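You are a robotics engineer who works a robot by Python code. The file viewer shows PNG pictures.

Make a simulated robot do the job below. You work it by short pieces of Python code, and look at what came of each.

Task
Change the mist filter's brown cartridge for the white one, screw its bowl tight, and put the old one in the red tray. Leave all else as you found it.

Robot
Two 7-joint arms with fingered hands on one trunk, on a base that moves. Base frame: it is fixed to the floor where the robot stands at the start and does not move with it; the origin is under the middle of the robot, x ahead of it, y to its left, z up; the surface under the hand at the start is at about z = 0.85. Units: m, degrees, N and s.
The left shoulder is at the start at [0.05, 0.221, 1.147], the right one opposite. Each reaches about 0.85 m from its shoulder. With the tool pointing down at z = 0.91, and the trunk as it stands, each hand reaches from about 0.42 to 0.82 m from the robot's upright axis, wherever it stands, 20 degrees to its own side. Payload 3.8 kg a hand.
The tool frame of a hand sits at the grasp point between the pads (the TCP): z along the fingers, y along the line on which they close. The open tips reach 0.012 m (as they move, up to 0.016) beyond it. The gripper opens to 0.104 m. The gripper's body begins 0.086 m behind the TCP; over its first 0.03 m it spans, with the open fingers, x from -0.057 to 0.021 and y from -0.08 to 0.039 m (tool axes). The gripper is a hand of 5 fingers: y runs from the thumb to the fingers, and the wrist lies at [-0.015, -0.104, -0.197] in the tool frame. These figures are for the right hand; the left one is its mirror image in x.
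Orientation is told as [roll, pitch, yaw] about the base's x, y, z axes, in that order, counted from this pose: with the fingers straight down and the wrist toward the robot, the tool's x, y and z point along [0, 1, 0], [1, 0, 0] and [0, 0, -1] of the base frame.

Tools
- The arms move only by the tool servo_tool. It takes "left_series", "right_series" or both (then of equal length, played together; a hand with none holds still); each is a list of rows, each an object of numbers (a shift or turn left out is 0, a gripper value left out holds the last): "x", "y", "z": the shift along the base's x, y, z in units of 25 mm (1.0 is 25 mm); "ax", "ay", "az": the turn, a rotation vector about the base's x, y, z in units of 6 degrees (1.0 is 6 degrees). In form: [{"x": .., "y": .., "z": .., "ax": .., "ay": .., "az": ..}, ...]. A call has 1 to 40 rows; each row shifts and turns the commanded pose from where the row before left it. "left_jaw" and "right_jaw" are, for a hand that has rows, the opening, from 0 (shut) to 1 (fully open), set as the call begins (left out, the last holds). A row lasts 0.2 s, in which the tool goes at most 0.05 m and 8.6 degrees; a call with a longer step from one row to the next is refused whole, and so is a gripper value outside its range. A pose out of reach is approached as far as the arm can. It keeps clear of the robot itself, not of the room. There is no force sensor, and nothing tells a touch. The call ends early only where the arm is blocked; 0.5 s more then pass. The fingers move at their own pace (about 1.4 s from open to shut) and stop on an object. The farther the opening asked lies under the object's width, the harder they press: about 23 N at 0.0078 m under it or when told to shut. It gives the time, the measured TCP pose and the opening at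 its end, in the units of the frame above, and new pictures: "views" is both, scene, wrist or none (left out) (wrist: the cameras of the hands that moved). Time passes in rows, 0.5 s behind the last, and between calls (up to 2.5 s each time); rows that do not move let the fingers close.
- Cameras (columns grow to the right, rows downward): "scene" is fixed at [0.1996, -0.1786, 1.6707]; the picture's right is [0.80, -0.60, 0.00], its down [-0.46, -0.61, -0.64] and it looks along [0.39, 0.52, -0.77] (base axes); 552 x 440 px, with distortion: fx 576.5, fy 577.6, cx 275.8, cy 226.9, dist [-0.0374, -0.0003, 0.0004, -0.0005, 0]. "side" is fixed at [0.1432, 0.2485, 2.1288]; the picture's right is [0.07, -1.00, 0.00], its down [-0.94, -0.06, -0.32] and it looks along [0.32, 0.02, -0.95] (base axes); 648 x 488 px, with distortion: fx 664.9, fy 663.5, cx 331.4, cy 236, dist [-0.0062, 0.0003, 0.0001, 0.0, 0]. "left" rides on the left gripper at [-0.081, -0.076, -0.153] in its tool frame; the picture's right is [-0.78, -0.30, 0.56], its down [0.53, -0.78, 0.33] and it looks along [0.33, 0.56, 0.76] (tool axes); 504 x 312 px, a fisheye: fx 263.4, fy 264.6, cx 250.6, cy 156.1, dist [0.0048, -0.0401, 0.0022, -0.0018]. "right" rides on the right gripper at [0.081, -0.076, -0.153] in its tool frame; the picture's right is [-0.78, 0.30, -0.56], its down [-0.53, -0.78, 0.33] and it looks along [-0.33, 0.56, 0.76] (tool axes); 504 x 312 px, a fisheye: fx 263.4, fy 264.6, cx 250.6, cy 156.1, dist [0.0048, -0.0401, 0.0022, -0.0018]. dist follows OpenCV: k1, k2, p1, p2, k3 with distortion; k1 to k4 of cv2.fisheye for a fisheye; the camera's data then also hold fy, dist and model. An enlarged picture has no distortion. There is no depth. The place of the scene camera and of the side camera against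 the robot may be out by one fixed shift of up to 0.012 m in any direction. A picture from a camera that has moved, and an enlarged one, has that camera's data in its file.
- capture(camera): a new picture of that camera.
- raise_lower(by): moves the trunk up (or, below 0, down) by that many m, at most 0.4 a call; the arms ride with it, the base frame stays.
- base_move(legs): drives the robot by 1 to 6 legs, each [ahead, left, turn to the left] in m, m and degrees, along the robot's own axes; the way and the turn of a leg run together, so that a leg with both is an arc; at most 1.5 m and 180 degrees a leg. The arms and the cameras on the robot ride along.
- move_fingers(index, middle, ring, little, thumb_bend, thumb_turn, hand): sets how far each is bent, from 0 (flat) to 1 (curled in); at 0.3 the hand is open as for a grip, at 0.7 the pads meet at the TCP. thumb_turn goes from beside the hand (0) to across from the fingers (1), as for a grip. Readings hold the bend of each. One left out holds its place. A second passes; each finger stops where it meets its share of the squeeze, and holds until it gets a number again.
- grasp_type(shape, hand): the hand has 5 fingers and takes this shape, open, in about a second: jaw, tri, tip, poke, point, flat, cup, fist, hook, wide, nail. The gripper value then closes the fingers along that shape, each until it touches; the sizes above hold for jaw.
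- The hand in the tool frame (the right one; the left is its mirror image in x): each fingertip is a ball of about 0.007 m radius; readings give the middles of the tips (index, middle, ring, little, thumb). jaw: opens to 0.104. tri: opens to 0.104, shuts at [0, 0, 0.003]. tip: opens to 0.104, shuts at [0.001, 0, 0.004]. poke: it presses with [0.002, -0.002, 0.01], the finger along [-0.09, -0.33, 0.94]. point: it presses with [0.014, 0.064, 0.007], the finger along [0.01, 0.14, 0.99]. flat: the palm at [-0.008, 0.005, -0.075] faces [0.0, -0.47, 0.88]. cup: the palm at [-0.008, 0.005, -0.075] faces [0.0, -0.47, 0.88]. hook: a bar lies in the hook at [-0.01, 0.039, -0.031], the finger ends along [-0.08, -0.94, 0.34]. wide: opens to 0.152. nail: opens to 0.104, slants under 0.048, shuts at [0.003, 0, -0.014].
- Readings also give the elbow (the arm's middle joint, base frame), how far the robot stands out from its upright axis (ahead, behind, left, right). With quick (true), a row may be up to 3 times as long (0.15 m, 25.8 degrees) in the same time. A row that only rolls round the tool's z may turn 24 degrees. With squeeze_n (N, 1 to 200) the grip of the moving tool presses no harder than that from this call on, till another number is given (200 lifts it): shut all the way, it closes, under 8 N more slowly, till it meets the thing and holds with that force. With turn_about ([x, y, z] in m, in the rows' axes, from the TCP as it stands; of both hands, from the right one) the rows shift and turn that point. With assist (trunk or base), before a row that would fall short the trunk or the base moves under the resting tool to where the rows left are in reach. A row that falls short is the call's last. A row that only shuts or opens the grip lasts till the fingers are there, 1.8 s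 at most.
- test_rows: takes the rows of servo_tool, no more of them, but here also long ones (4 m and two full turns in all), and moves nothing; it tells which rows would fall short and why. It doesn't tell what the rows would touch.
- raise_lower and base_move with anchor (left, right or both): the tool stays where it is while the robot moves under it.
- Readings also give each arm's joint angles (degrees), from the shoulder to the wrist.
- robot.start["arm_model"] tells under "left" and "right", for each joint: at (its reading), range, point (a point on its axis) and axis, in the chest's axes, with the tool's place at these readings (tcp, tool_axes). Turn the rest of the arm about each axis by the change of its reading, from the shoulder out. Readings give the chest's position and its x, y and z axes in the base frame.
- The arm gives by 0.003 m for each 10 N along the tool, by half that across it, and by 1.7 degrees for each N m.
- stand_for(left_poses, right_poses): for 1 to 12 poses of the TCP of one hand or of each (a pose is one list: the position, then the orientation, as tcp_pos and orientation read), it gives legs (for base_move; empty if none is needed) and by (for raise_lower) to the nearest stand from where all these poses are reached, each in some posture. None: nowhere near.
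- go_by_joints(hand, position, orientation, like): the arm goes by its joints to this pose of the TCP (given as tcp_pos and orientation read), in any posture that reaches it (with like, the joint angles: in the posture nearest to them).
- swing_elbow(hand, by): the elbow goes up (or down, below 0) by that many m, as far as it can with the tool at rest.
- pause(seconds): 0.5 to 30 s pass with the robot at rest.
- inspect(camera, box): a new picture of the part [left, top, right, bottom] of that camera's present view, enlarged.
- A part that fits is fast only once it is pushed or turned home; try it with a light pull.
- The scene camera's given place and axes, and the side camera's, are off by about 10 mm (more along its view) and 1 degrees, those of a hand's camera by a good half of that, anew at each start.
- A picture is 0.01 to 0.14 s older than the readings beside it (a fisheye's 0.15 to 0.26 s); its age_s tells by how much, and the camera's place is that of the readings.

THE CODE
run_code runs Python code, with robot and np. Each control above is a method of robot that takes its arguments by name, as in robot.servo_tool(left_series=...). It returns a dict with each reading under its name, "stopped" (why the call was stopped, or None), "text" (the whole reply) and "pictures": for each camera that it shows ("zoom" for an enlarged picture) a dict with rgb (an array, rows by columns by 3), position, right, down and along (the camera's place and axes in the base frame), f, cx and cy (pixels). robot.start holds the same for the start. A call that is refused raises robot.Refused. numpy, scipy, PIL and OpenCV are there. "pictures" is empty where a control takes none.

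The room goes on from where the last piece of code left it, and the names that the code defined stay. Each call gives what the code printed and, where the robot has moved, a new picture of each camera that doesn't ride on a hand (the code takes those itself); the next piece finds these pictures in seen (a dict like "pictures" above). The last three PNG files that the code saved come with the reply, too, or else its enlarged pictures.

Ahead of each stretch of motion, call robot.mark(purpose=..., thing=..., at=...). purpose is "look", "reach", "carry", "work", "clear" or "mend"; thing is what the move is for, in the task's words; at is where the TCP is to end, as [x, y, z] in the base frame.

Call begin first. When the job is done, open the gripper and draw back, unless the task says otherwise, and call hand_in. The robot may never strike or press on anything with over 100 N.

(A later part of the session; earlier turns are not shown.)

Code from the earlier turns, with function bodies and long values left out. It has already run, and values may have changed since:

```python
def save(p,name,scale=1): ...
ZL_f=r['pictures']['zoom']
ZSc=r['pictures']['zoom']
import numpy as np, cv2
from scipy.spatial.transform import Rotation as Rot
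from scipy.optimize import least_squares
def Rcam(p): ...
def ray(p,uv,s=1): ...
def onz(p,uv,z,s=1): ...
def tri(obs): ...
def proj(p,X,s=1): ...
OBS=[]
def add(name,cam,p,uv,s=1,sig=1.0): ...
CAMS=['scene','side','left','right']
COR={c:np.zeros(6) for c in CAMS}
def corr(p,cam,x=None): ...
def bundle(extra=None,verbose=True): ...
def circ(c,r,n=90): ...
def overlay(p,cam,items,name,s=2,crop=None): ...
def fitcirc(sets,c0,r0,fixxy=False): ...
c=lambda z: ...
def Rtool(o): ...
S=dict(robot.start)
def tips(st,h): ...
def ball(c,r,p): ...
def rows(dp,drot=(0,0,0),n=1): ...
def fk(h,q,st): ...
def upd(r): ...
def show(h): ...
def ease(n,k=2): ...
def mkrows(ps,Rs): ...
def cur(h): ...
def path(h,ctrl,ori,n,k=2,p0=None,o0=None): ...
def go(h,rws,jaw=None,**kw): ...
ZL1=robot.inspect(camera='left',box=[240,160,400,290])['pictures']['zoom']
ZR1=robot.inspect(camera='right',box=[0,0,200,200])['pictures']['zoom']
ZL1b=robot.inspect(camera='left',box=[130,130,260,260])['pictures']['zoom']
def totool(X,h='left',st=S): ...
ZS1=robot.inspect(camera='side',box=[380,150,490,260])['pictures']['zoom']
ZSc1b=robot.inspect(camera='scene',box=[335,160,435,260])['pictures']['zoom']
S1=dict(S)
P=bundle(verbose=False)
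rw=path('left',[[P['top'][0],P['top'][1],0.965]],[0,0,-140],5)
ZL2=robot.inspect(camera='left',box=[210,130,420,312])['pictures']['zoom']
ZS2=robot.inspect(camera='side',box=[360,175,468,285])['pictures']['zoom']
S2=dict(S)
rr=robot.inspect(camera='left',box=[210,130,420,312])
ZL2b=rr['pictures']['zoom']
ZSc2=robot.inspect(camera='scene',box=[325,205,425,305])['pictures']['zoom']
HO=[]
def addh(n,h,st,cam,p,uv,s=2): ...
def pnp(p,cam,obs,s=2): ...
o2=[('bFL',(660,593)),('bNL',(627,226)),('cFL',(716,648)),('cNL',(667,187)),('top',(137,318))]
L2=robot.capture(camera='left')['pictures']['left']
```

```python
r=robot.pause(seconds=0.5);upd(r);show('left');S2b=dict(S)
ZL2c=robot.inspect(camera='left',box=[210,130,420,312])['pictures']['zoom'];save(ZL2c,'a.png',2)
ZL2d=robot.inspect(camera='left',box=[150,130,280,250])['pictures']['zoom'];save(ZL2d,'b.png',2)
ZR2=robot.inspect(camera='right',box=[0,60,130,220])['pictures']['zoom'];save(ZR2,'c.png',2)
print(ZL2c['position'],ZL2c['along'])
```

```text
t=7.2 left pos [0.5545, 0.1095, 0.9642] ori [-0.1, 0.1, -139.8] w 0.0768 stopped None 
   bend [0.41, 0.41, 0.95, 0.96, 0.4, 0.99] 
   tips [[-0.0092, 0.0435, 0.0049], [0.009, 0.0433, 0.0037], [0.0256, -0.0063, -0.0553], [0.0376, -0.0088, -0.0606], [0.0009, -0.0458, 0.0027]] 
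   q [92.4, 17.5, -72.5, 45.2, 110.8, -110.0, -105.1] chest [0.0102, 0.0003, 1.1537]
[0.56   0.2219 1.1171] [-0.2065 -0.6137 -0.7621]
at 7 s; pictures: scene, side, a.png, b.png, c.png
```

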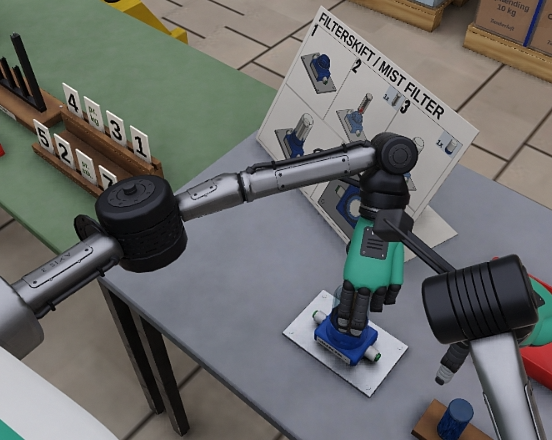

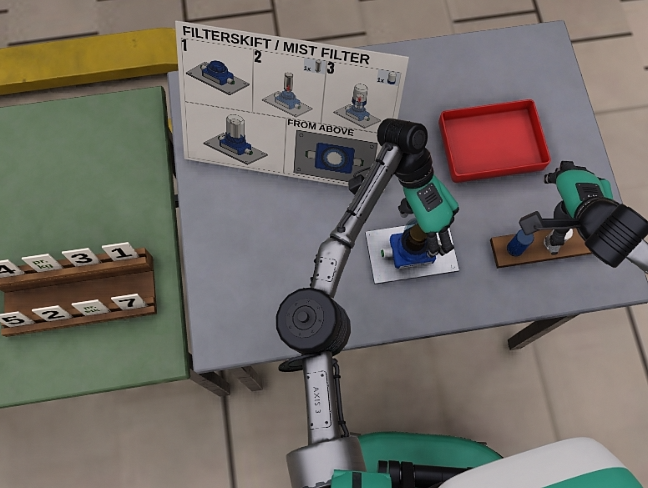

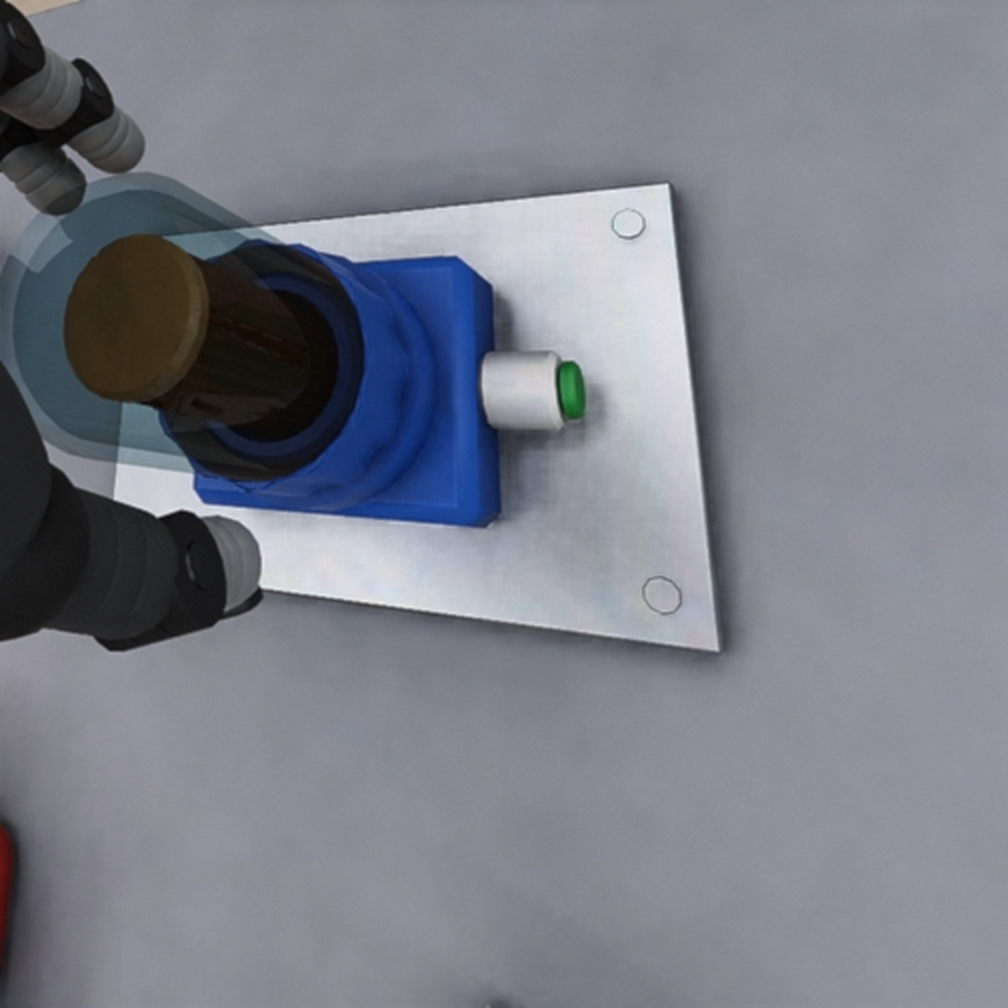

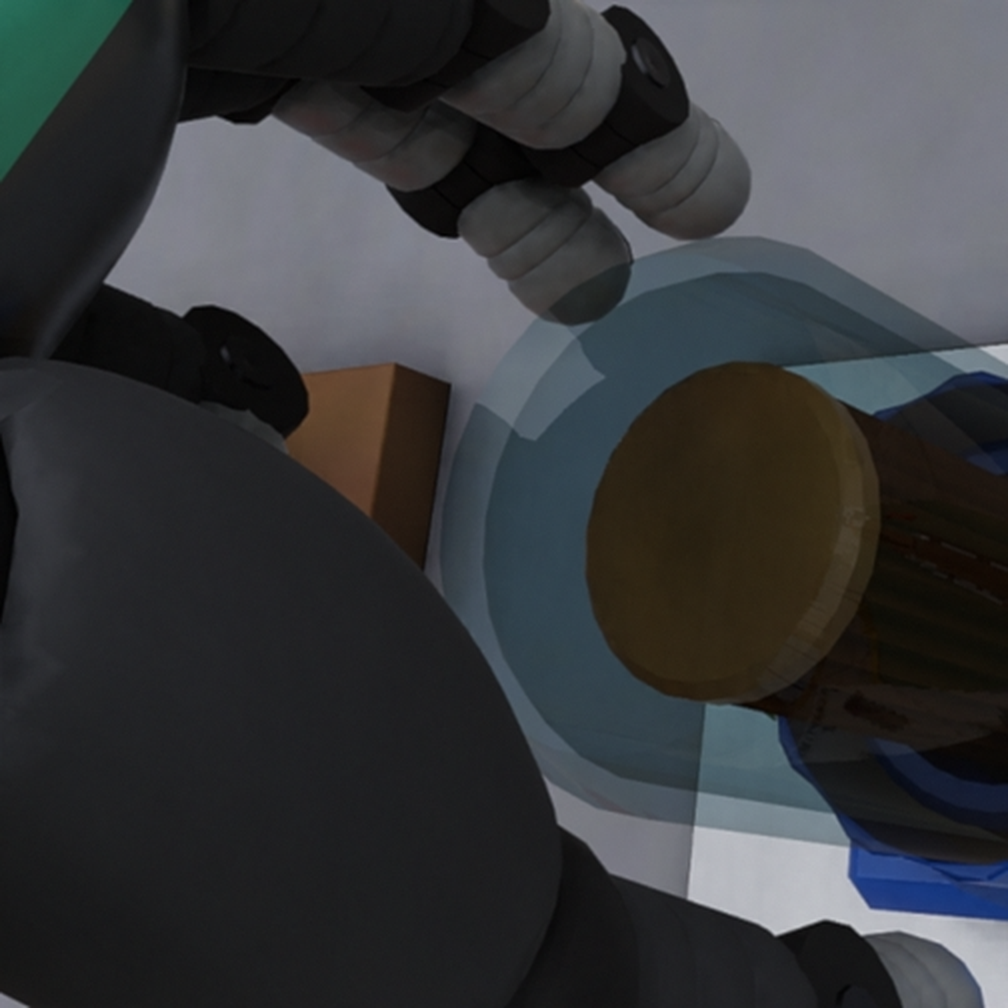

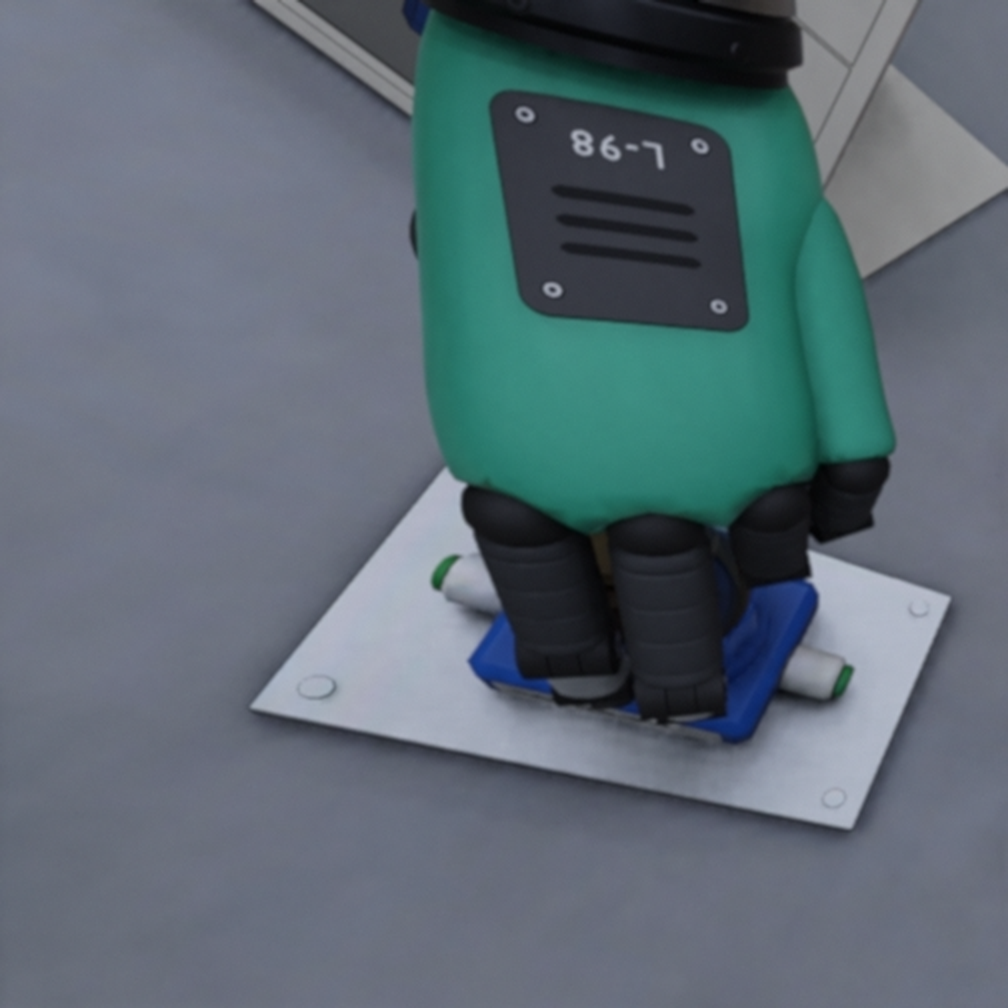

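```python
for k,uv,sg in [('bFL',(662,595),1),('bNL',(628,223.5),1),('cFL',(719,651),1.5),('cNL',(669,183),1.5)]: add(k,'left',ZL2c,uv,2,sg)
add('top','left',ZL2d,(716,530),2,3);add('rNL','left',ZL2d,(395,363),2,1.5)
for n,uv in dict(s1=(525,114),s2=(700,146),s3=(718,306),s4=(552,289)).items(): addh(n,'left',S2b,'right',ZR2,uv)
LAG={tuple(np.round(ZL1['position'],4))}
def key(p): return tuple(np.round(p['position'],4))
FS={c:0. for c in CAMS};PC={}
def corr(p,cam,x=None):
    own=x is None
    x=COR[cam] if x is None else x
    if own and cam in('left','right') and key(p) in PC: x=x+PC[key(p)]
    R=Rcam(p);R2=R@Rot.from_rotvec(x[:3]).as_matrix()
    q=dict(p);q['position']=np.array(p['position'])+R@x[3:];q['right'],q['down'],q['along']=R2.T
    q['f']=p['f']*(1+FS[cam])
    if 'fy' in p:q['fy']=p['fy']*(1+FS[cam])
    return q
HL={}
def bundle(extra=None,verbose=True):
    names=sorted({o[0] for o in OBS}); names=[n for n in names if sum(o[0]==n for o in OBS)>1]
    X0=np.array([tri([(o[2],o[3],o[4]) for o in OBS if o[0]==n])[0] for n in names])
    hn=sorted({o[0] for o in HO});H0=np.array([HL.get(n,[0,-0.015,-0.128]) for n in hn],float)
    obs=[o for o in OBS if o[0] in names]
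    keys=sorted({key(o[2]) for o in obs if o[1] in('left','right')}|{key(o[5]) for o in HO if o[4] in('left','right')})
    hst=sorted({(o[1],o[8]) for o in HO})
    def prep(cam,p,uv,s,sig):
        o,d=ray(p,uv,s);R=Rcam(p);dc=R.T@d
        return (CAMS.index(cam),keys.index(key(p)) if cam in('left','right') else -1,R,o,dc[:2]/dc[2],min(p['f'],1500)/sig/0.7)
    pre=[(names.index(o[0]),)+prep(*o[1:]) for o in obs]
    preh=[(hn.index(o[0]),hst.index((o[1],o[8])),o[2],o[3])+prep(o[4],o[5],o[6],o[7],1.) for o in HO]
    n1=28;n2=n1+6*len(keys);n3=n2+6*len(hst);n4=n3+3*len(hn)
    def res(x):
        C=x[:24].reshape(4,6);F=x[24:28];K=x[n1:n2].reshape(-1,6);Hs=x[n2:n3].reshape(-1,6);H=x[n3:n4].reshape(-1,3);X=x[n4:].reshape(-1,3);r=[]
        cache={}
        def one(Xw,ci,ki,R,o,xy,w):
            if (ci,ki) not in cache:
                c=C[ci]+(K[ki] if ki>=0 else 0);cache[ci,ki]=(Rot.from_rotvec(c[:3]).as_matrix(),c[3:])
            dR,t=cache[ci,ki];c=dR.T@(R.T@(Xw-o)-t);c=c/np.linalg.norm(c);dc=np.r_[xy/(1+F[ci]),1];dc/=np.linalg.norm(dc)
            return list((c-dc)*w)
        for q in pre: r+=one(X[q[0]],*q[1:])
        for q in preh:
            e=Hs[q[1]];v=q[3]@H[q[0]];r+=one(q[2]+e[3:]+v+np.cross(e[:3],v),*q[4:])
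        for ci in range(4):
            sr,st=(np.radians(0.8),0.010) if ci<2 else (np.radians(0.45),0.004)
            r+=list(C[ci,:3]/sr)+list(C[ci,3:]/st)+[F[ci]/0.004]
        for k,c in zip(keys,K):
            m=15 if k in LAG else 1
            r+=list(c[:3]/np.radians(0.12*m))+list(c[3:]/(0.0004*m))
        for e in Hs: r+=list(e[:3]/np.radians(0.12))+list(e[3:]/0.0004)
        P=dict(zip(names,X))
        for g in (['bFL','bFR','bNR','bNL'],['cFL','cFR','cNR','cNL'],['rFL','rNL']):
            zz=np.array([P[n][2] for n in g]);r+=list((zz-zz.mean())/0.0002)
        zz=np.array([P[n][2] for n in ['tFL','tFR','tNR','tNL']]);r+=list((zz-zz.mean())/0.001)
        r+=list((np.mean([P[n] for n in ['bFL','bFR','bNR','bNL']],0)-P['top'])[:2]/0.0005)
        if extra: r+=list(extra(P,C))
        return np.array(r)
    s=least_squares(res,np.r_[np.zeros(n3),H0.ravel(),X0.ravel()],x_scale=0.001,max_nfev=25)
    for i,c in enumerate(CAMS): COR[c]=s.x[6*i:6*i+6].copy();FS[c]=s.x[24+i]
    for k,c in zip(keys,s.x[n1:n2].reshape(-1,6)):PC[k]=c
    HL.update(zip(hn,s.x[n3:n4].reshape(-1,3)))
    P=dict(zip(names,s.x[n4:].reshape(-1,3)))
    cov=np.linalg.inv(s.jac.T@s.jac);sd=np.sqrt(np.diag(cov))
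    P['axis']=np.mean([P[n] for n in ['bFL','bFR','bNR','bNL']],0)
    if verbose:
        for c in CAMS: print(c,np.degrees(COR[c][:3]),COR[c][3:]*1000,round(FS[c],4))
        for k in keys: print(' pic',np.array(k),np.degrees(PC[k][:3]),PC[k][3:]*1000)
        for i,n in enumerate(names): print(n,P[n],(sd[n4+3*i:n4+3+3*i]*1000).round(1),[round(float(np.linalg.norm(s.fun[3*j:3*j+3])),1) for j,o in enumerate(obs) if o[0]==n])
        print('hand res',[round(float(np.linalg.norm(s.fun[3*(j+len(obs)):3*(j+len(obs))+3])),1) for j in range(len(HO))],'axis',P['axis'])
    return P
P=bundle()
```

```text
scene [0.266  0.0533 0.1652] [-1.5145  7.8276 -9.602 ] -0.0005
side [-0.0497  0.1503 -0.2989] [2.5417 0.515  7.5551] 0.0018
left [-0.2259  0.317   0.4588] [ 0.7113  0.0229 -0.9406] -0.0006
right [-0.2367  0.1781 -0.4114] [ 0.1544 -3.6238  1.0406] 0.0007
 pic [0.3809 0.2636 1.2925] [ 0.006   0.0064 -0.0088] [-0.0279 -0.0082 -0.0507]
 pic [0.4653 0.0003 1.281 ] [-0.0152  0.0131 -0.0325] [ 0.0097 -0.0242 -0.0079]
 pic [0.4654 0.0001 1.2808] [-0.0077  0.0051  0.0065] [0.0152 0.0006 0.0213]
 pic [0.4654 0.0002 1.281 ] [ 0.006  -0.0055 -0.0032] [-0.0233 -0.0126 -0.0029]
 pic [0.5584 0.2229 1.1872] [-0.5179 -0.0447 -1.1522] [-0.5157 -3.3288 -0.7169]
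 pic [0.56   0.2219 1.1171] [-0.0198  0.0164  0.0465] [0.0373 0.0232 0.0444]
bFL [0.578  0.1929 0.8626] [1.  0.9 3.7] [0.4, 0.3, 0.6, 0.2, 0.5, 0.4]
bFR [0.6113 0.0486 0.8626] [1.4 1.4 3.7] [0.2, 0.3, 0.7, 0.3]
bNL [0.4921 0.1731 0.8626] [0.8 0.8 3.7] [0.2, 0.2, 0.4, 0.7, 0.4, 0.2]
bNR [0.5254 0.0287 0.8626] [1.2 1.3 3.7] [0.1, 0.5, 0.4, 0.7, 0.4]
blue [ 0.5673 -0.0912  0.9461] [1.8 1.9 3.7] [0.2, 0.1, 0.1]
cFL [0.5854 0.2051 0.8612] [1.  0.9 3.7] [0.2, 0.5, 0.1, 1.1, 0.4, 0.2]
cFR [0.6235 0.0409 0.8612] [1.5 1.5 3.7] [0.1, 0.1, 0.2]
cNL [0.4798 0.1806 0.8612] [0.8 0.8 3.7] [0.3, 0.3, 0.4, 0.4, 0.2, 0.2]
cNR [0.518  0.0167 0.8612] [1.2 1.4 3.7] [0.3, 0.3, 0.4, 0.2, 0.6]
rFL [ 0.588  -0.0456  0.8708] [1.6 1.7 3.7] [0.2, 0.4, 0.8, 0.4, 1.0]
rNL [ 0.5293 -0.0588  0.8709] [1.5 1.7 3.7] [0.6, 0.2, 0.1, 0.6, 0.3, 0.2]
tFL [0.8471 0.0615 0.8938] [3.6 2.3 4.8] [1.2, 0.7, 0.8]
tFR [ 0.8906 -0.1271  0.8938] [4.3 3.2 4.9] [0.4, 0.3]
tNL [0.7084 0.0295 0.8939] [2.6 1.9 4.8] [0.4, 0.1, 0.3]
tNR [ 0.7534 -0.1585  0.8939] [3.4 3.  4.9] [0.4, 0.2]
top [0.5517 0.1109 0.9745] [1.  1.  3.3] [0.3, 0.7, 0.9, 0.5, 0.4, 0.6]
hand res [0.2, 0.1, 0.1, 0.2, 0.3, 0.1, 0.1, 0.2, 0.3, 0.2, 0.1, 0.2, 0.2, 0.2, 0.2, 0.2, 0.2, 0.1, 0.1, 0.2, 0.2, 0.1] axis [0.5517 0.1108 0.8626]
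at 7 s; pictures: none, as the robot has not moved
```

```python
Z=[dict(x=0.0)]
A=P['axis'][:2].copy()
r=go('left',rows(np.r_[A,0.9645]-cur('left')[0]),jaw=0.64)
r=go('left',Z,jaw=0.0);print(r['text'])
ZL3=robot.inspect(camera='left',box=[170,115,370,300])['pictures']['zoom'];save(ZL3,'a.png',2)
ZSc3=robot.inspect(camera='scene',box=[300,275,392,365])['pictures']['zoom'];save(ZSc3,'b.png',2);S3=dict(S)
ZS3=robot.inspect(camera='side',box=[360,195,468,295])['pictures']['zoom']
```

```text
t=7.9 left pos [0.5505, 0.111, 0.9661] ori [0.1, 0.0, -139.7] w 0.0675 stopped None 
   bend [0.44, 0.45, 0.95, 0.96, 0.44, 0.99] 
   tips [[-0.0091, 0.0408, 0.0039], [0.0089, 0.0397, 0.0036], [0.0256, -0.0063, -0.0553], [0.0353, -0.0084, -0.0621], [0.0001, -0.0405, 0.003]] 
   q [92.1, 18.7, -72.2, 47.3, 111.0, -109.8, -104.2] chest [0.0101, 0.0004, 1.1537]
t=9.8 left pos [0.5505, 0.1108, 0.9658] ori [0.0, 0.1, -140.0] w 0.0449 stopped None 
   bend [0.52, 0.52, 1.0, 1.0, 0.55, 1.0] 
   tips [[-0.0094, 0.0301, 0.0047], [0.0104, 0.0297, 0.0043], [0.0252, -0.0074, -0.0629], [0.0362, -0.0075, -0.0673], [0.0001, -0.033, 0.0029]] 
   q [92.1, 18.6, -72.2, 47.2, 110.9, -109.9, -104.3] chest [0.0102, 0.0002, 1.1537]
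time_s: 9.8
left_tcp_pos: [0.5505, 0.1108, 0.9658]
left_orientation: [0.0, 0.1, -140.0]
left_width: 0.0449
left_shape: tri
left_bend: [0.52, 0.52, 1.0, 1.0, 0.55, 1.0]
left_fingertips: [[-0.0094, 0.0301, 0.0047], [0.0104, 0.0297, 0.0043], [0.0252, -0.0074, -0.0629], [0.0362, -0.0075, -0.0673], [0.0001, -0.033, 0.0029]]
left_joint angles: [92.1, 18.6, -72.2, 47.2, 110.9, -109.9, -104.3]
left_elbow: [0.3373, 0.2854, 1.1262]
right_tcp_pos: [0.5423, -0.0816, 1.129]
right_orientation: [0.0, 0.0, -0.1]
right_width: 0.1038
right_shape: jaw
right_bend: [0.3, 0.3, 0.3, 0.3, 0.3, 0.97]
right_fingertips: [[0.006, 0.058, 0.0033], [-0.0105, 0.0594, 0.0038], [-0.0286, 0.0589, 0.0001], [-0.0431, 0.0568, -0.0191], [-0.0008, -0.0583, 0.0022]]
right_joint angles: [98.7, 31.9, -60.9, 100.0, -119.0, 101.8, -122.9]
right_elbow: [0.3125, -0.3528, 1.1672]
left joints allow a turn about the tool's z of: [20.0, -280.0]
trunk travel left (down, up): [-0.225, 0.231]
robot x, y, heading: [-0.0004, 0.0034, -0.0]
stands out: [0.701, 0.316, 0.362, 0.43]
chest position: [0.0102, 0.0002, 1.1537]
chest axes: [[0.9901, 0.0, -0.1402], [0.0, 1.0, 0.0001], [0.1402, -0.0001, 0.9901]]
at 10 s; pictures: scene, side, a.png, b.png
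```

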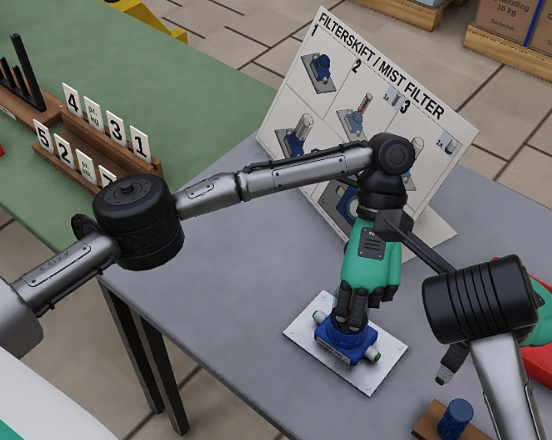

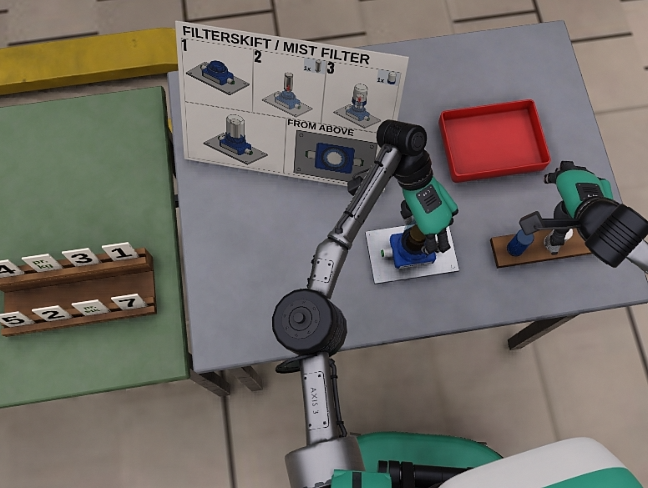

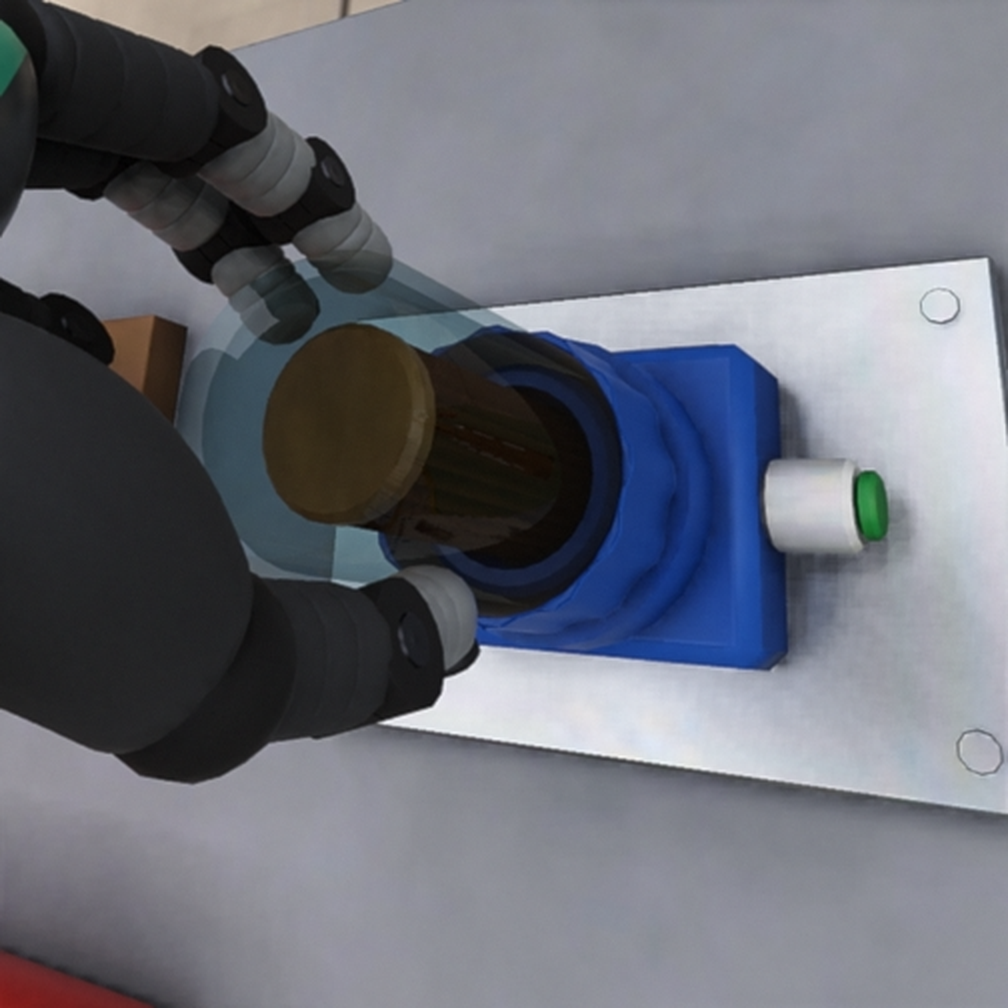

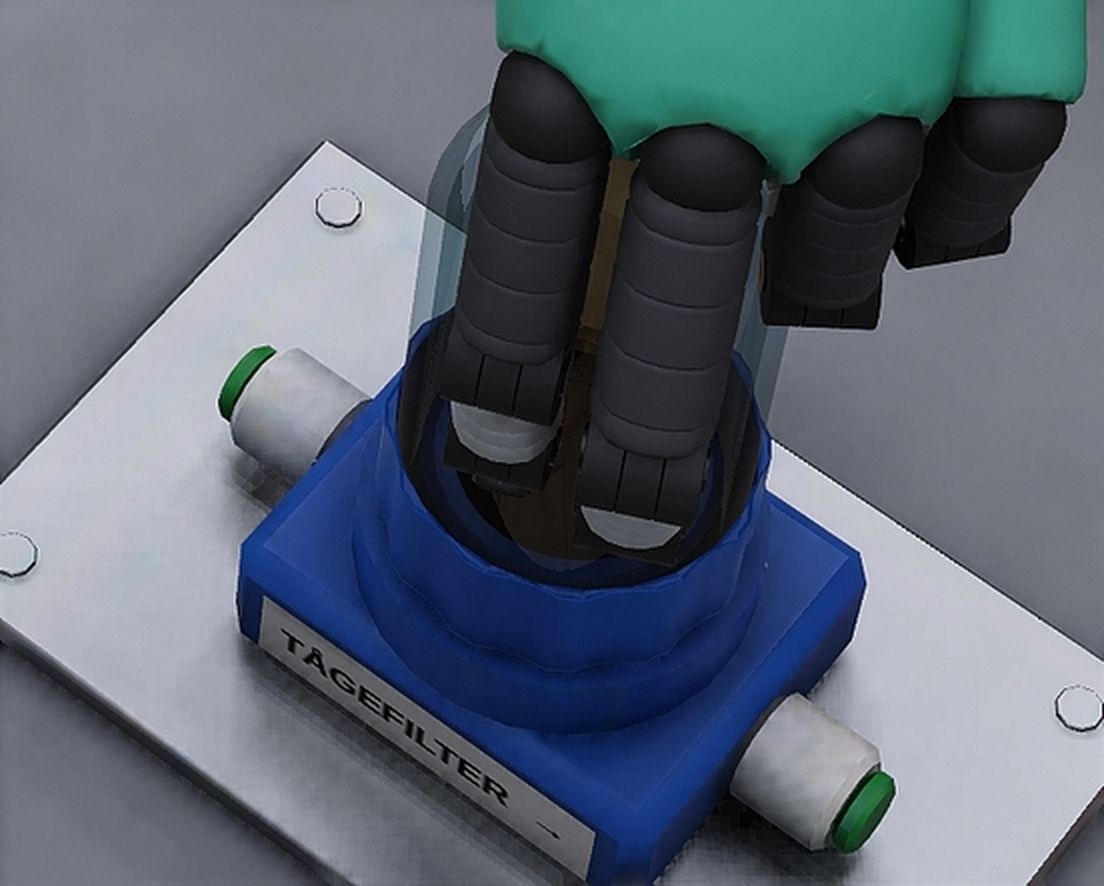

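```python
A=np.array([0.5513,0.1110])
def turn(deg,dz,n,k=2,tail=1):
    s=np.diff(np.r_[0,ease(n,k)])
    return [dict(az=float(deg*u/6),z=float(dz*u/.025)) for u in s]+Z*tail
rw=turn(180,0.0015,25,3)
print(max(r.get('az',0)*6 for r in rw))
print(robot.test_rows(left_series=rw)['text'])
robot.mark(purpose='work',thing="the mist filter's bowl",at=[0.5513,0.111,0.9675])
r=go('left',rw,turn_about=[float(A[0]-S['left_tcp_pos'][0]),float(A[1]-S['left_tcp_pos'][1]),0.]);S4=dict(S)
print([l for l in r['text'].split('\n') if 'allow' in l])
ZL4=robot.inspect(camera='left',box=[170,115,370,300])['pictures']['zoom'];save(ZL4,'a.png',2)
ZSc4=robot.inspect(camera='scene',box=[300,275,392,365])['pictures']['zoom'];save(ZSc4,'b.png',2)
ZS4=robot.inspect(camera='side',box=[360,195,468,295])['pictures']['zoom'];save(ZS4,'c.png',2)
```

```text
8.181818181818194
every row is in reach
left fingertips at the last pose, as now bent (base frame): [[0.58, 0.124, 0.964], [0.567, 0.138, 0.964], [0.53, 0.126, 1.031], [0.522, 0.133, 1.036], [0.526, 0.09, 0.965]]
t=15.1 left pos [0.5524, 0.1119, 0.9673] ori [-0.1, 0.1, 40.1] w 0.0428 stopped None 
   bend [0.53, 0.53, 1.0, 1.0, 0.55, 1.0] 
   tips [[-0.0085, 0.0288, 0.0037], [0.0088, 0.0293, 0.0037], [0.0248, -0.0039, -0.0647], [0.0369, -0.0053, -0.0709], [0.0002, -0.0338, 0.003]] 
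   q [95.3, 31.6, -83.9, 100.1, 52.3, -104.9, 102.0] chest [0.0111, -0.0001, 1.1536]
["left joints allow a turn about the tool's z of: [200.0, -100.0]"]
at 15 s; pictures: scene, side, a.png, b.png, c.png
```

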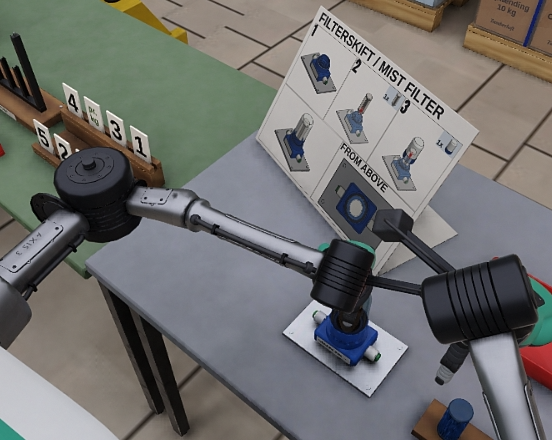

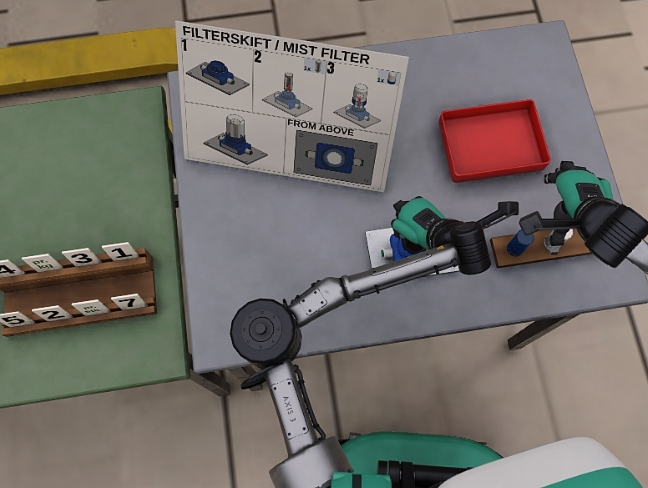

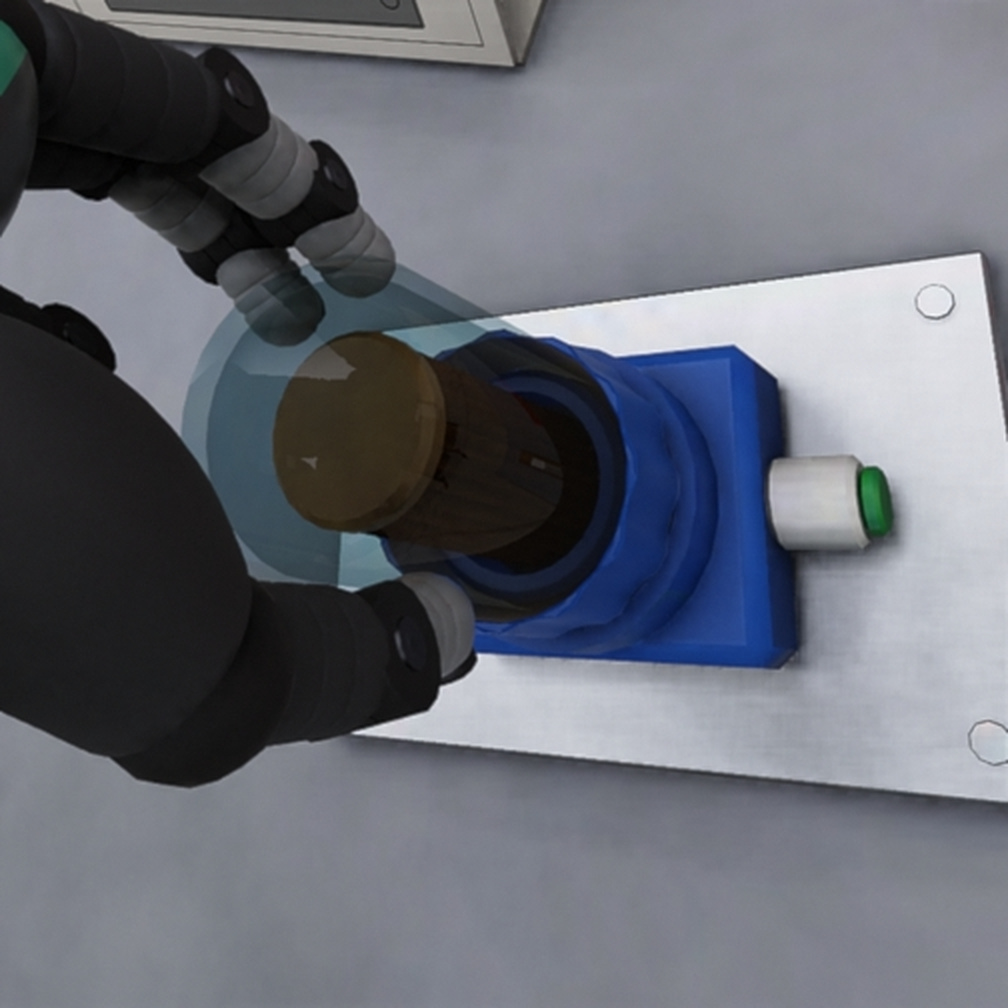

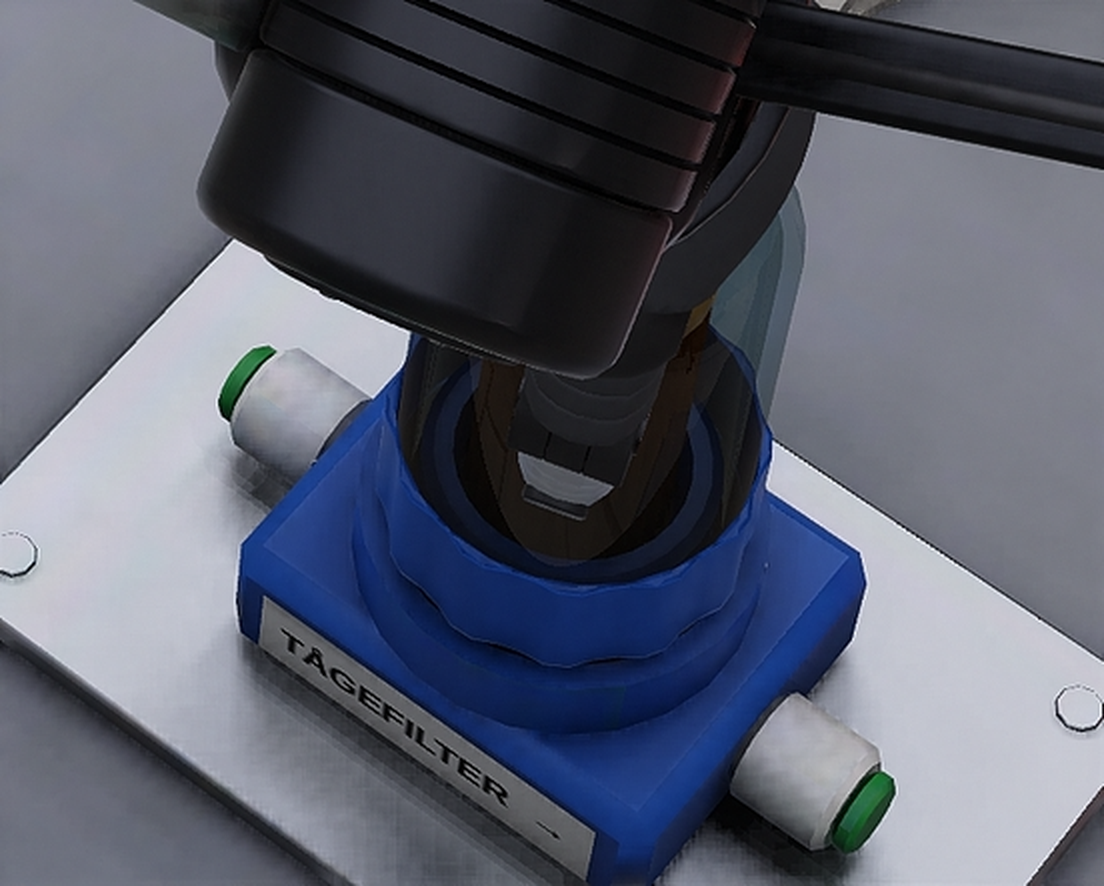

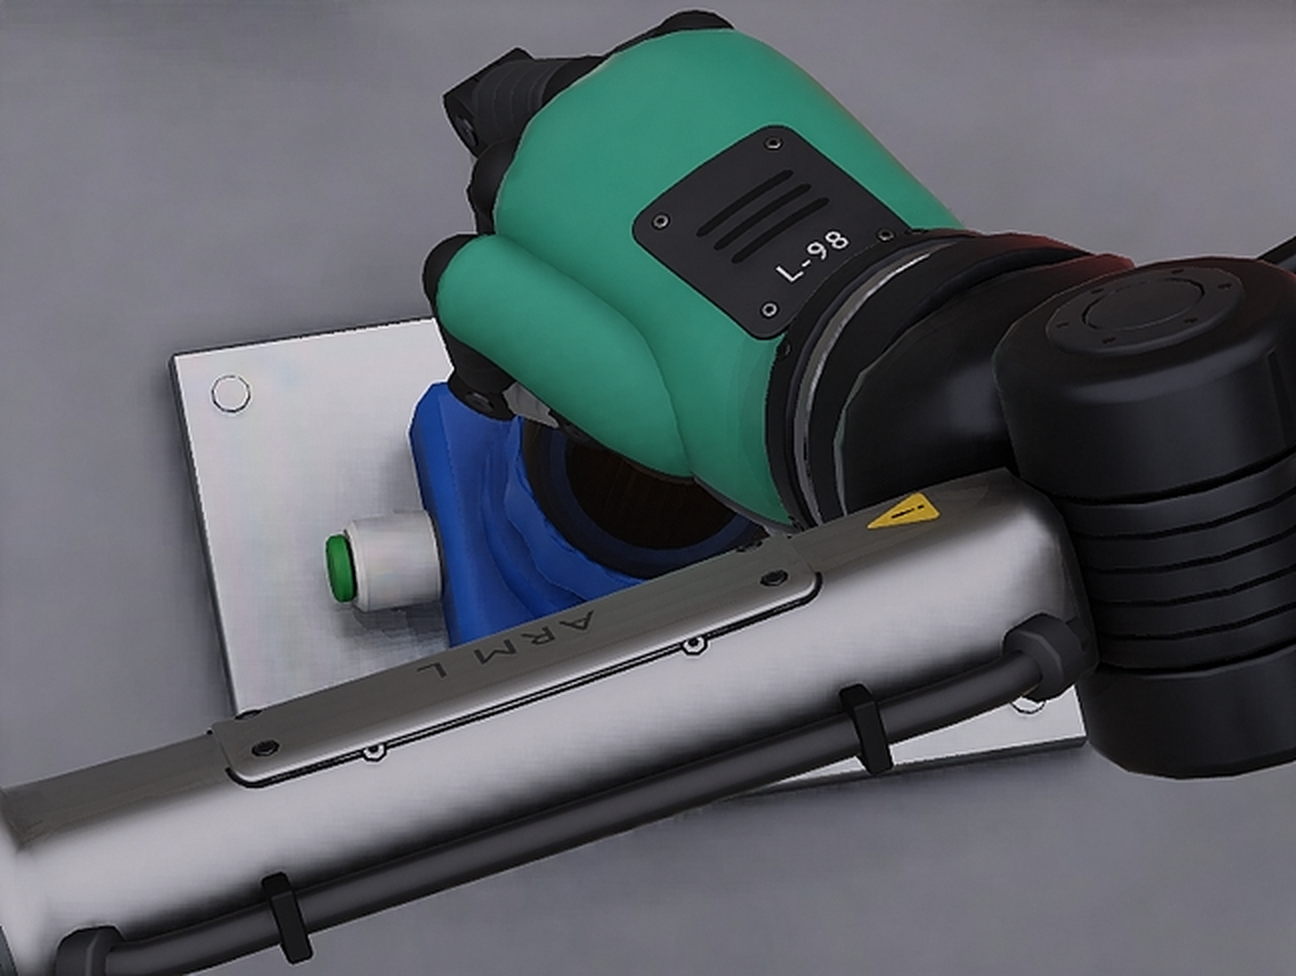

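```python
def edge_rows(p,cols=range(235,345),v0=262,v1=310):
    im=p['rgb'].astype(float);b=im[...,2]-im[...,0]
    b=cv2.GaussianBlur(b,(0,0),0.8);out=[]
    for u in cols:
        g=np.diff(b[v0:v1,u]);i=np.argmax(g);i=min(max(i,1),len(g)-2)
        dd=(g[i-1]-g[i+1])/(2*(g[i-1]-2*g[i]+g[i+1])+1e-9);out.append((u,v0+i+0.5+dd))
    return np.array(out)
def collar_z(p,v0=262,v1=310,r=0.0275):
    e=edge_rows(p,v0=v0,v1=v1);q=corr(p,'scene');zs_=[]
    for uv in e[::4]:
        o,d=ray(q,uv);a=d[:2]@d[:2];b=2*(o[:2]-A)@d[:2];c=(o[:2]-A)@(o[:2]-A)-r*r
        t=(-b-np.sqrt(b*b-4*a*c))/(2*a);zs_.append(o[2]+t*d[2])
    return np.median(zs_),np.percentile(zs_,[25,75])
print(collar_z(ZSc),collar_z(ZSc3),collar_z(ZSc4))
for k,uv,sg in [('bNL',(939,305),1),('bFL',(979,751),1),('cNL',(988,257),1.5),('rNL',(149,315),2),('top',(342,421),3)]: add(k,'left',ZL3,uv,2,sg)
for k,uv,sg in [('bFR',(935,301),1),('bNR',(991,742),1),('cFR',(980,253),1.5),('top',(353,430),3)]: add(k,'left',ZL4,uv,2,sg)
for n,uv in dict(s1=(884,235),s2=(769,309),s3=(660,220),s4=(773,143)).items(): addh(n,'left',S4,'side',ZS4,uv)
P=bundle()
```

```text
(np.float64(0.9238533453892173), array([0.9235, 0.924 ])) (np.float64(0.923779763202669), array([0.9235, 0.924 ])) (np.float64(0.9251805755572757), array([0.925 , 0.9255]))
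scene [ 0.3901 -0.19   -0.2543] [ 1.6358  9.7648 -9.4169] -0.0001
side [ 0.1602 -0.1067 -0.7158] [7.8083 5.4222 6.7895] 0.0019
left [-0.4788  0.3153  0.3425] [ 1.0429 -0.3011 -1.7676] -0.0009
right [ 0.1058  0.1004 -0.6584] [ 0.4616 -3.9691  1.6263] 0.0004
 pic [0.3809 0.2636 1.2925] [ 0.056  -0.1268 -0.1512] [-0.1546 -0.1355  0.0472]
 pic [0.4653 0.0003 1.281 ] [ 0.0131  0.0128 -0.0432] [ 0.0245 -0.0456  0.0124]
 pic [0.4654 0.0001 1.2808] [-0.0016  0.0027  0.01  ] [ 0.0168 -0.0185  0.0047]
 pic [0.4654 0.0002 1.281 ] [-0.004  -0.0084 -0.0137] [-0.0367  0.0245 -0.0008]
 pic [0.5472 0.0009 1.1198] [-0.0482  0.1128  0.2421] [ 0.0278  0.1898 -0.1571]
 pic [0.5572 0.2222 1.1174] [-0.0021  0.1323 -0.0549] [ 0.2259 -0.0432 -0.0141]
 pic [0.5584 0.2229 1.1872] [-0.56   -0.2067 -1.2845] [-0.4216 -3.4249 -0.4763]
 pic [0.56   0.2219 1.1171] [-0.0373 -0.0949 -0.0059] [-0.0868  0.0011  0.1084]
bFL [0.5784 0.1936 0.8629] [0.5 0.5 3.2] [0.4, 0.2, 0.8, 0.2, 0.5, 0.2, 0.5]
bFR [0.6127 0.0501 0.8629] [0.6 0.6 3.2] [0.5, 0.9, 0.6, 1.1, 1.6]
bNL [0.4926 0.1732 0.8629] [0.5 0.4 3.2] [0.3, 0.4, 0.4, 0.6, 0.4, 0.4, 0.2]
bNR [0.5272 0.0287 0.8628] [0.6 0.6 3.2] [0.7, 1.3, 0.8, 0.8, 0.7, 2.2]
blue [ 0.5694 -0.0904  0.9467] [1.1 1.  3.4] [0.2, 0.1, 0.2]
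cFL [0.5858 0.2059 0.8615] [0.6 0.6 3.3] [0.2, 0.4, 0.1, 1.1, 0.3, 0.3]
cFR [0.6251 0.0428 0.8615] [0.8 0.7 3.3] [0.9, 1.0, 0.5, 1.5]
cNL [0.4803 0.1807 0.8615] [0.5 0.5 3.3] [0.4, 0.5, 0.4, 0.3, 0.2, 0.4, 0.3]
cNR [0.5196 0.0171 0.8615] [0.7 0.7 3.3] [0.3, 0.4, 0.4, 0.1, 0.6]
rFL [ 0.59   -0.0446  0.8716] [0.8 0.8 3.3] [0.2, 0.4, 0.8, 0.8, 1.2]
rNL [ 0.5313 -0.0583  0.8717] [0.8 0.9 3.3] [0.7, 0.4, 0.1, 0.4, 0.1, 0.4, 1.2]
tFL [0.8484 0.0643 0.8947] [3.1 1.6 4.6] [1.2, 0.7, 1.0]
tFR [ 0.8934 -0.124   0.8947] [3.7 2.3 4.6] [0.3, 0.2]
tNL [0.7098 0.0312 0.8948] [2.2 1.2 4.6] [0.4, 0.1, 0.3]
tNR [ 0.7562 -0.1563  0.8948] [2.9 2.2 4.7] [0.4, 0.2]
top [0.5524 0.1113 0.9747] [0.4 0.4 3. ] [0.3, 0.8, 0.8, 0.3, 0.5, 0.7, 0.2, 1.8]
hand res [0.3, 0.1, 0.1, 0.1, 0.2, 0.1, 0.2, 0.2, 0.3, 0.2, 0.2, 0.2, 0.2, 0.2, 0.1, 0.3, 0.2, 0.1, 0.2, 0.2, 0.2, 0.1, 0.4, 0.2, 0.2, 0.3] axis [0.5527 0.1114 0.8629]
at 15 s; pictures: none, as the robot has not moved
```

```python
A=np.array([0.5519,0.1111])
def back(to,tail=0,jaw=0.66,h='left'):
    deg=to-S[h+'_orientation'][2];n=int(np.ceil(abs(deg)/21))+2
    return go(h,Z+turn(deg,0,n,2,tail),jaw=jaw)
def about(h='left'): return [float(A[0]-S[h+'_tcp_pos'][0]),float(A[1]-S[h+'_tcp_pos'][1]),0.]
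def stroke(deg,extra=0.,tail=1,grip=True):
    n=int(np.ceil(abs(deg)/8.3))+2;rw=turn(deg,0.003*deg/360,n,2,0)
    for q in rw[-4:]: q['z']+=extra/4/.025
    return go('left',(Z if grip else [])+rw+Z*tail,jaw=0. if grip else None,turn_about=about())
def snap(name='b.png'):
    p=robot.inspect(camera='scene',box=[300,275,392,365])['pictures']['zoom'];save(p,name,2);return p
print(robot.test_rows(left_series=turn(-185,0,12)+turn(200,0.002,27))['text'])
r=back(-145)
ZSc5=snap('a.png');print(collar_z(ZSc5))
r=stroke(200,0.0025)
ZSc6=snap();print(collar_z(ZSc6,255,305))
```

```text
Traceback (most recent call last):
  File "code22", line 12, in <module>
    print(robot.test_rows(left_series=turn(-185,0,12)+turn(200,0.002,27))['text'])
          ~~~~~~~~~~~~~~~^^^^^^^^^^^^^^^^^^^^^^^^^^^^^^^^^^^^^^^^^^^^^^^^
Refused: the rows must be a list of 1 to 40 entries
at 15 s; pictures: none, as the robot has not moved
```

```python
t=robot.test_rows(left_series=turn(-185,0,12,2,0)+turn(200,0.002,27,2,0))['text'];print(t)
assert t.startswith('every')
r=back(-145)
ZSc5=snap('a.png');print(collar_z(ZSc5))
assert S['stopped'] is None
r=stroke(200,0.0025)
ZSc6=snap();print(collar_z(ZSc6,255,305))
```

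```text
every row is in reach
left fingertips at the last pose, as now bent (base frame): [[0.576, 0.13, 0.966], [0.562, 0.14, 0.966], [0.53, 0.123, 1.035], [0.519, 0.128, 1.041], [0.533, 0.084, 0.967]]
t=18.8 left pos [0.5531, 0.1106, 0.9681] ori [0.3, 0.0, -145.2] w 0.0687 stopped None 
   bend [0.44, 0.44, 0.95, 0.97, 0.43, 0.99] 
   tips [[-0.0098, 0.0411, 0.0038], [0.0086, 0.0407, 0.0042], [0.0243, -0.0073, -0.055], [0.037, -0.0084, -0.062], [0.0009, -0.0421, 0.0029]] 
   q [94.0, 16.1, -74.8, 43.0, 111.7, -112.4, -110.7] chest [0.0108, -0.0007, 1.1537]
(np.float64(0.9263306217083868), array([0.926 , 0.9264]))
t=25.4 left pos [0.5496, 0.1117, 0.9703] ori [-0.1, 0.1, 55.2] w 0.0427 stopped None 
   bend [0.52, 0.52, 1.0, 1.0, 0.55, 1.0] 
   tips [[-0.0091, 0.0306, 0.0045], [0.0084, 0.0303, 0.0034], [0.0253, -0.0041, -0.0663], [0.0369, -0.0054, -0.0709], [0.0011, -0.0311, 0.0033]] 
   q [103.5, 26.9, -92.4, 94.5, 62.3, -108.5, 117.3] chest [0.0134, -0.0004, 1.151]
(np.float64(0.9279540214300028), array([0.9279, 0.9281]))
at 25 s; pictures: scene, side, a.png, b.png
```

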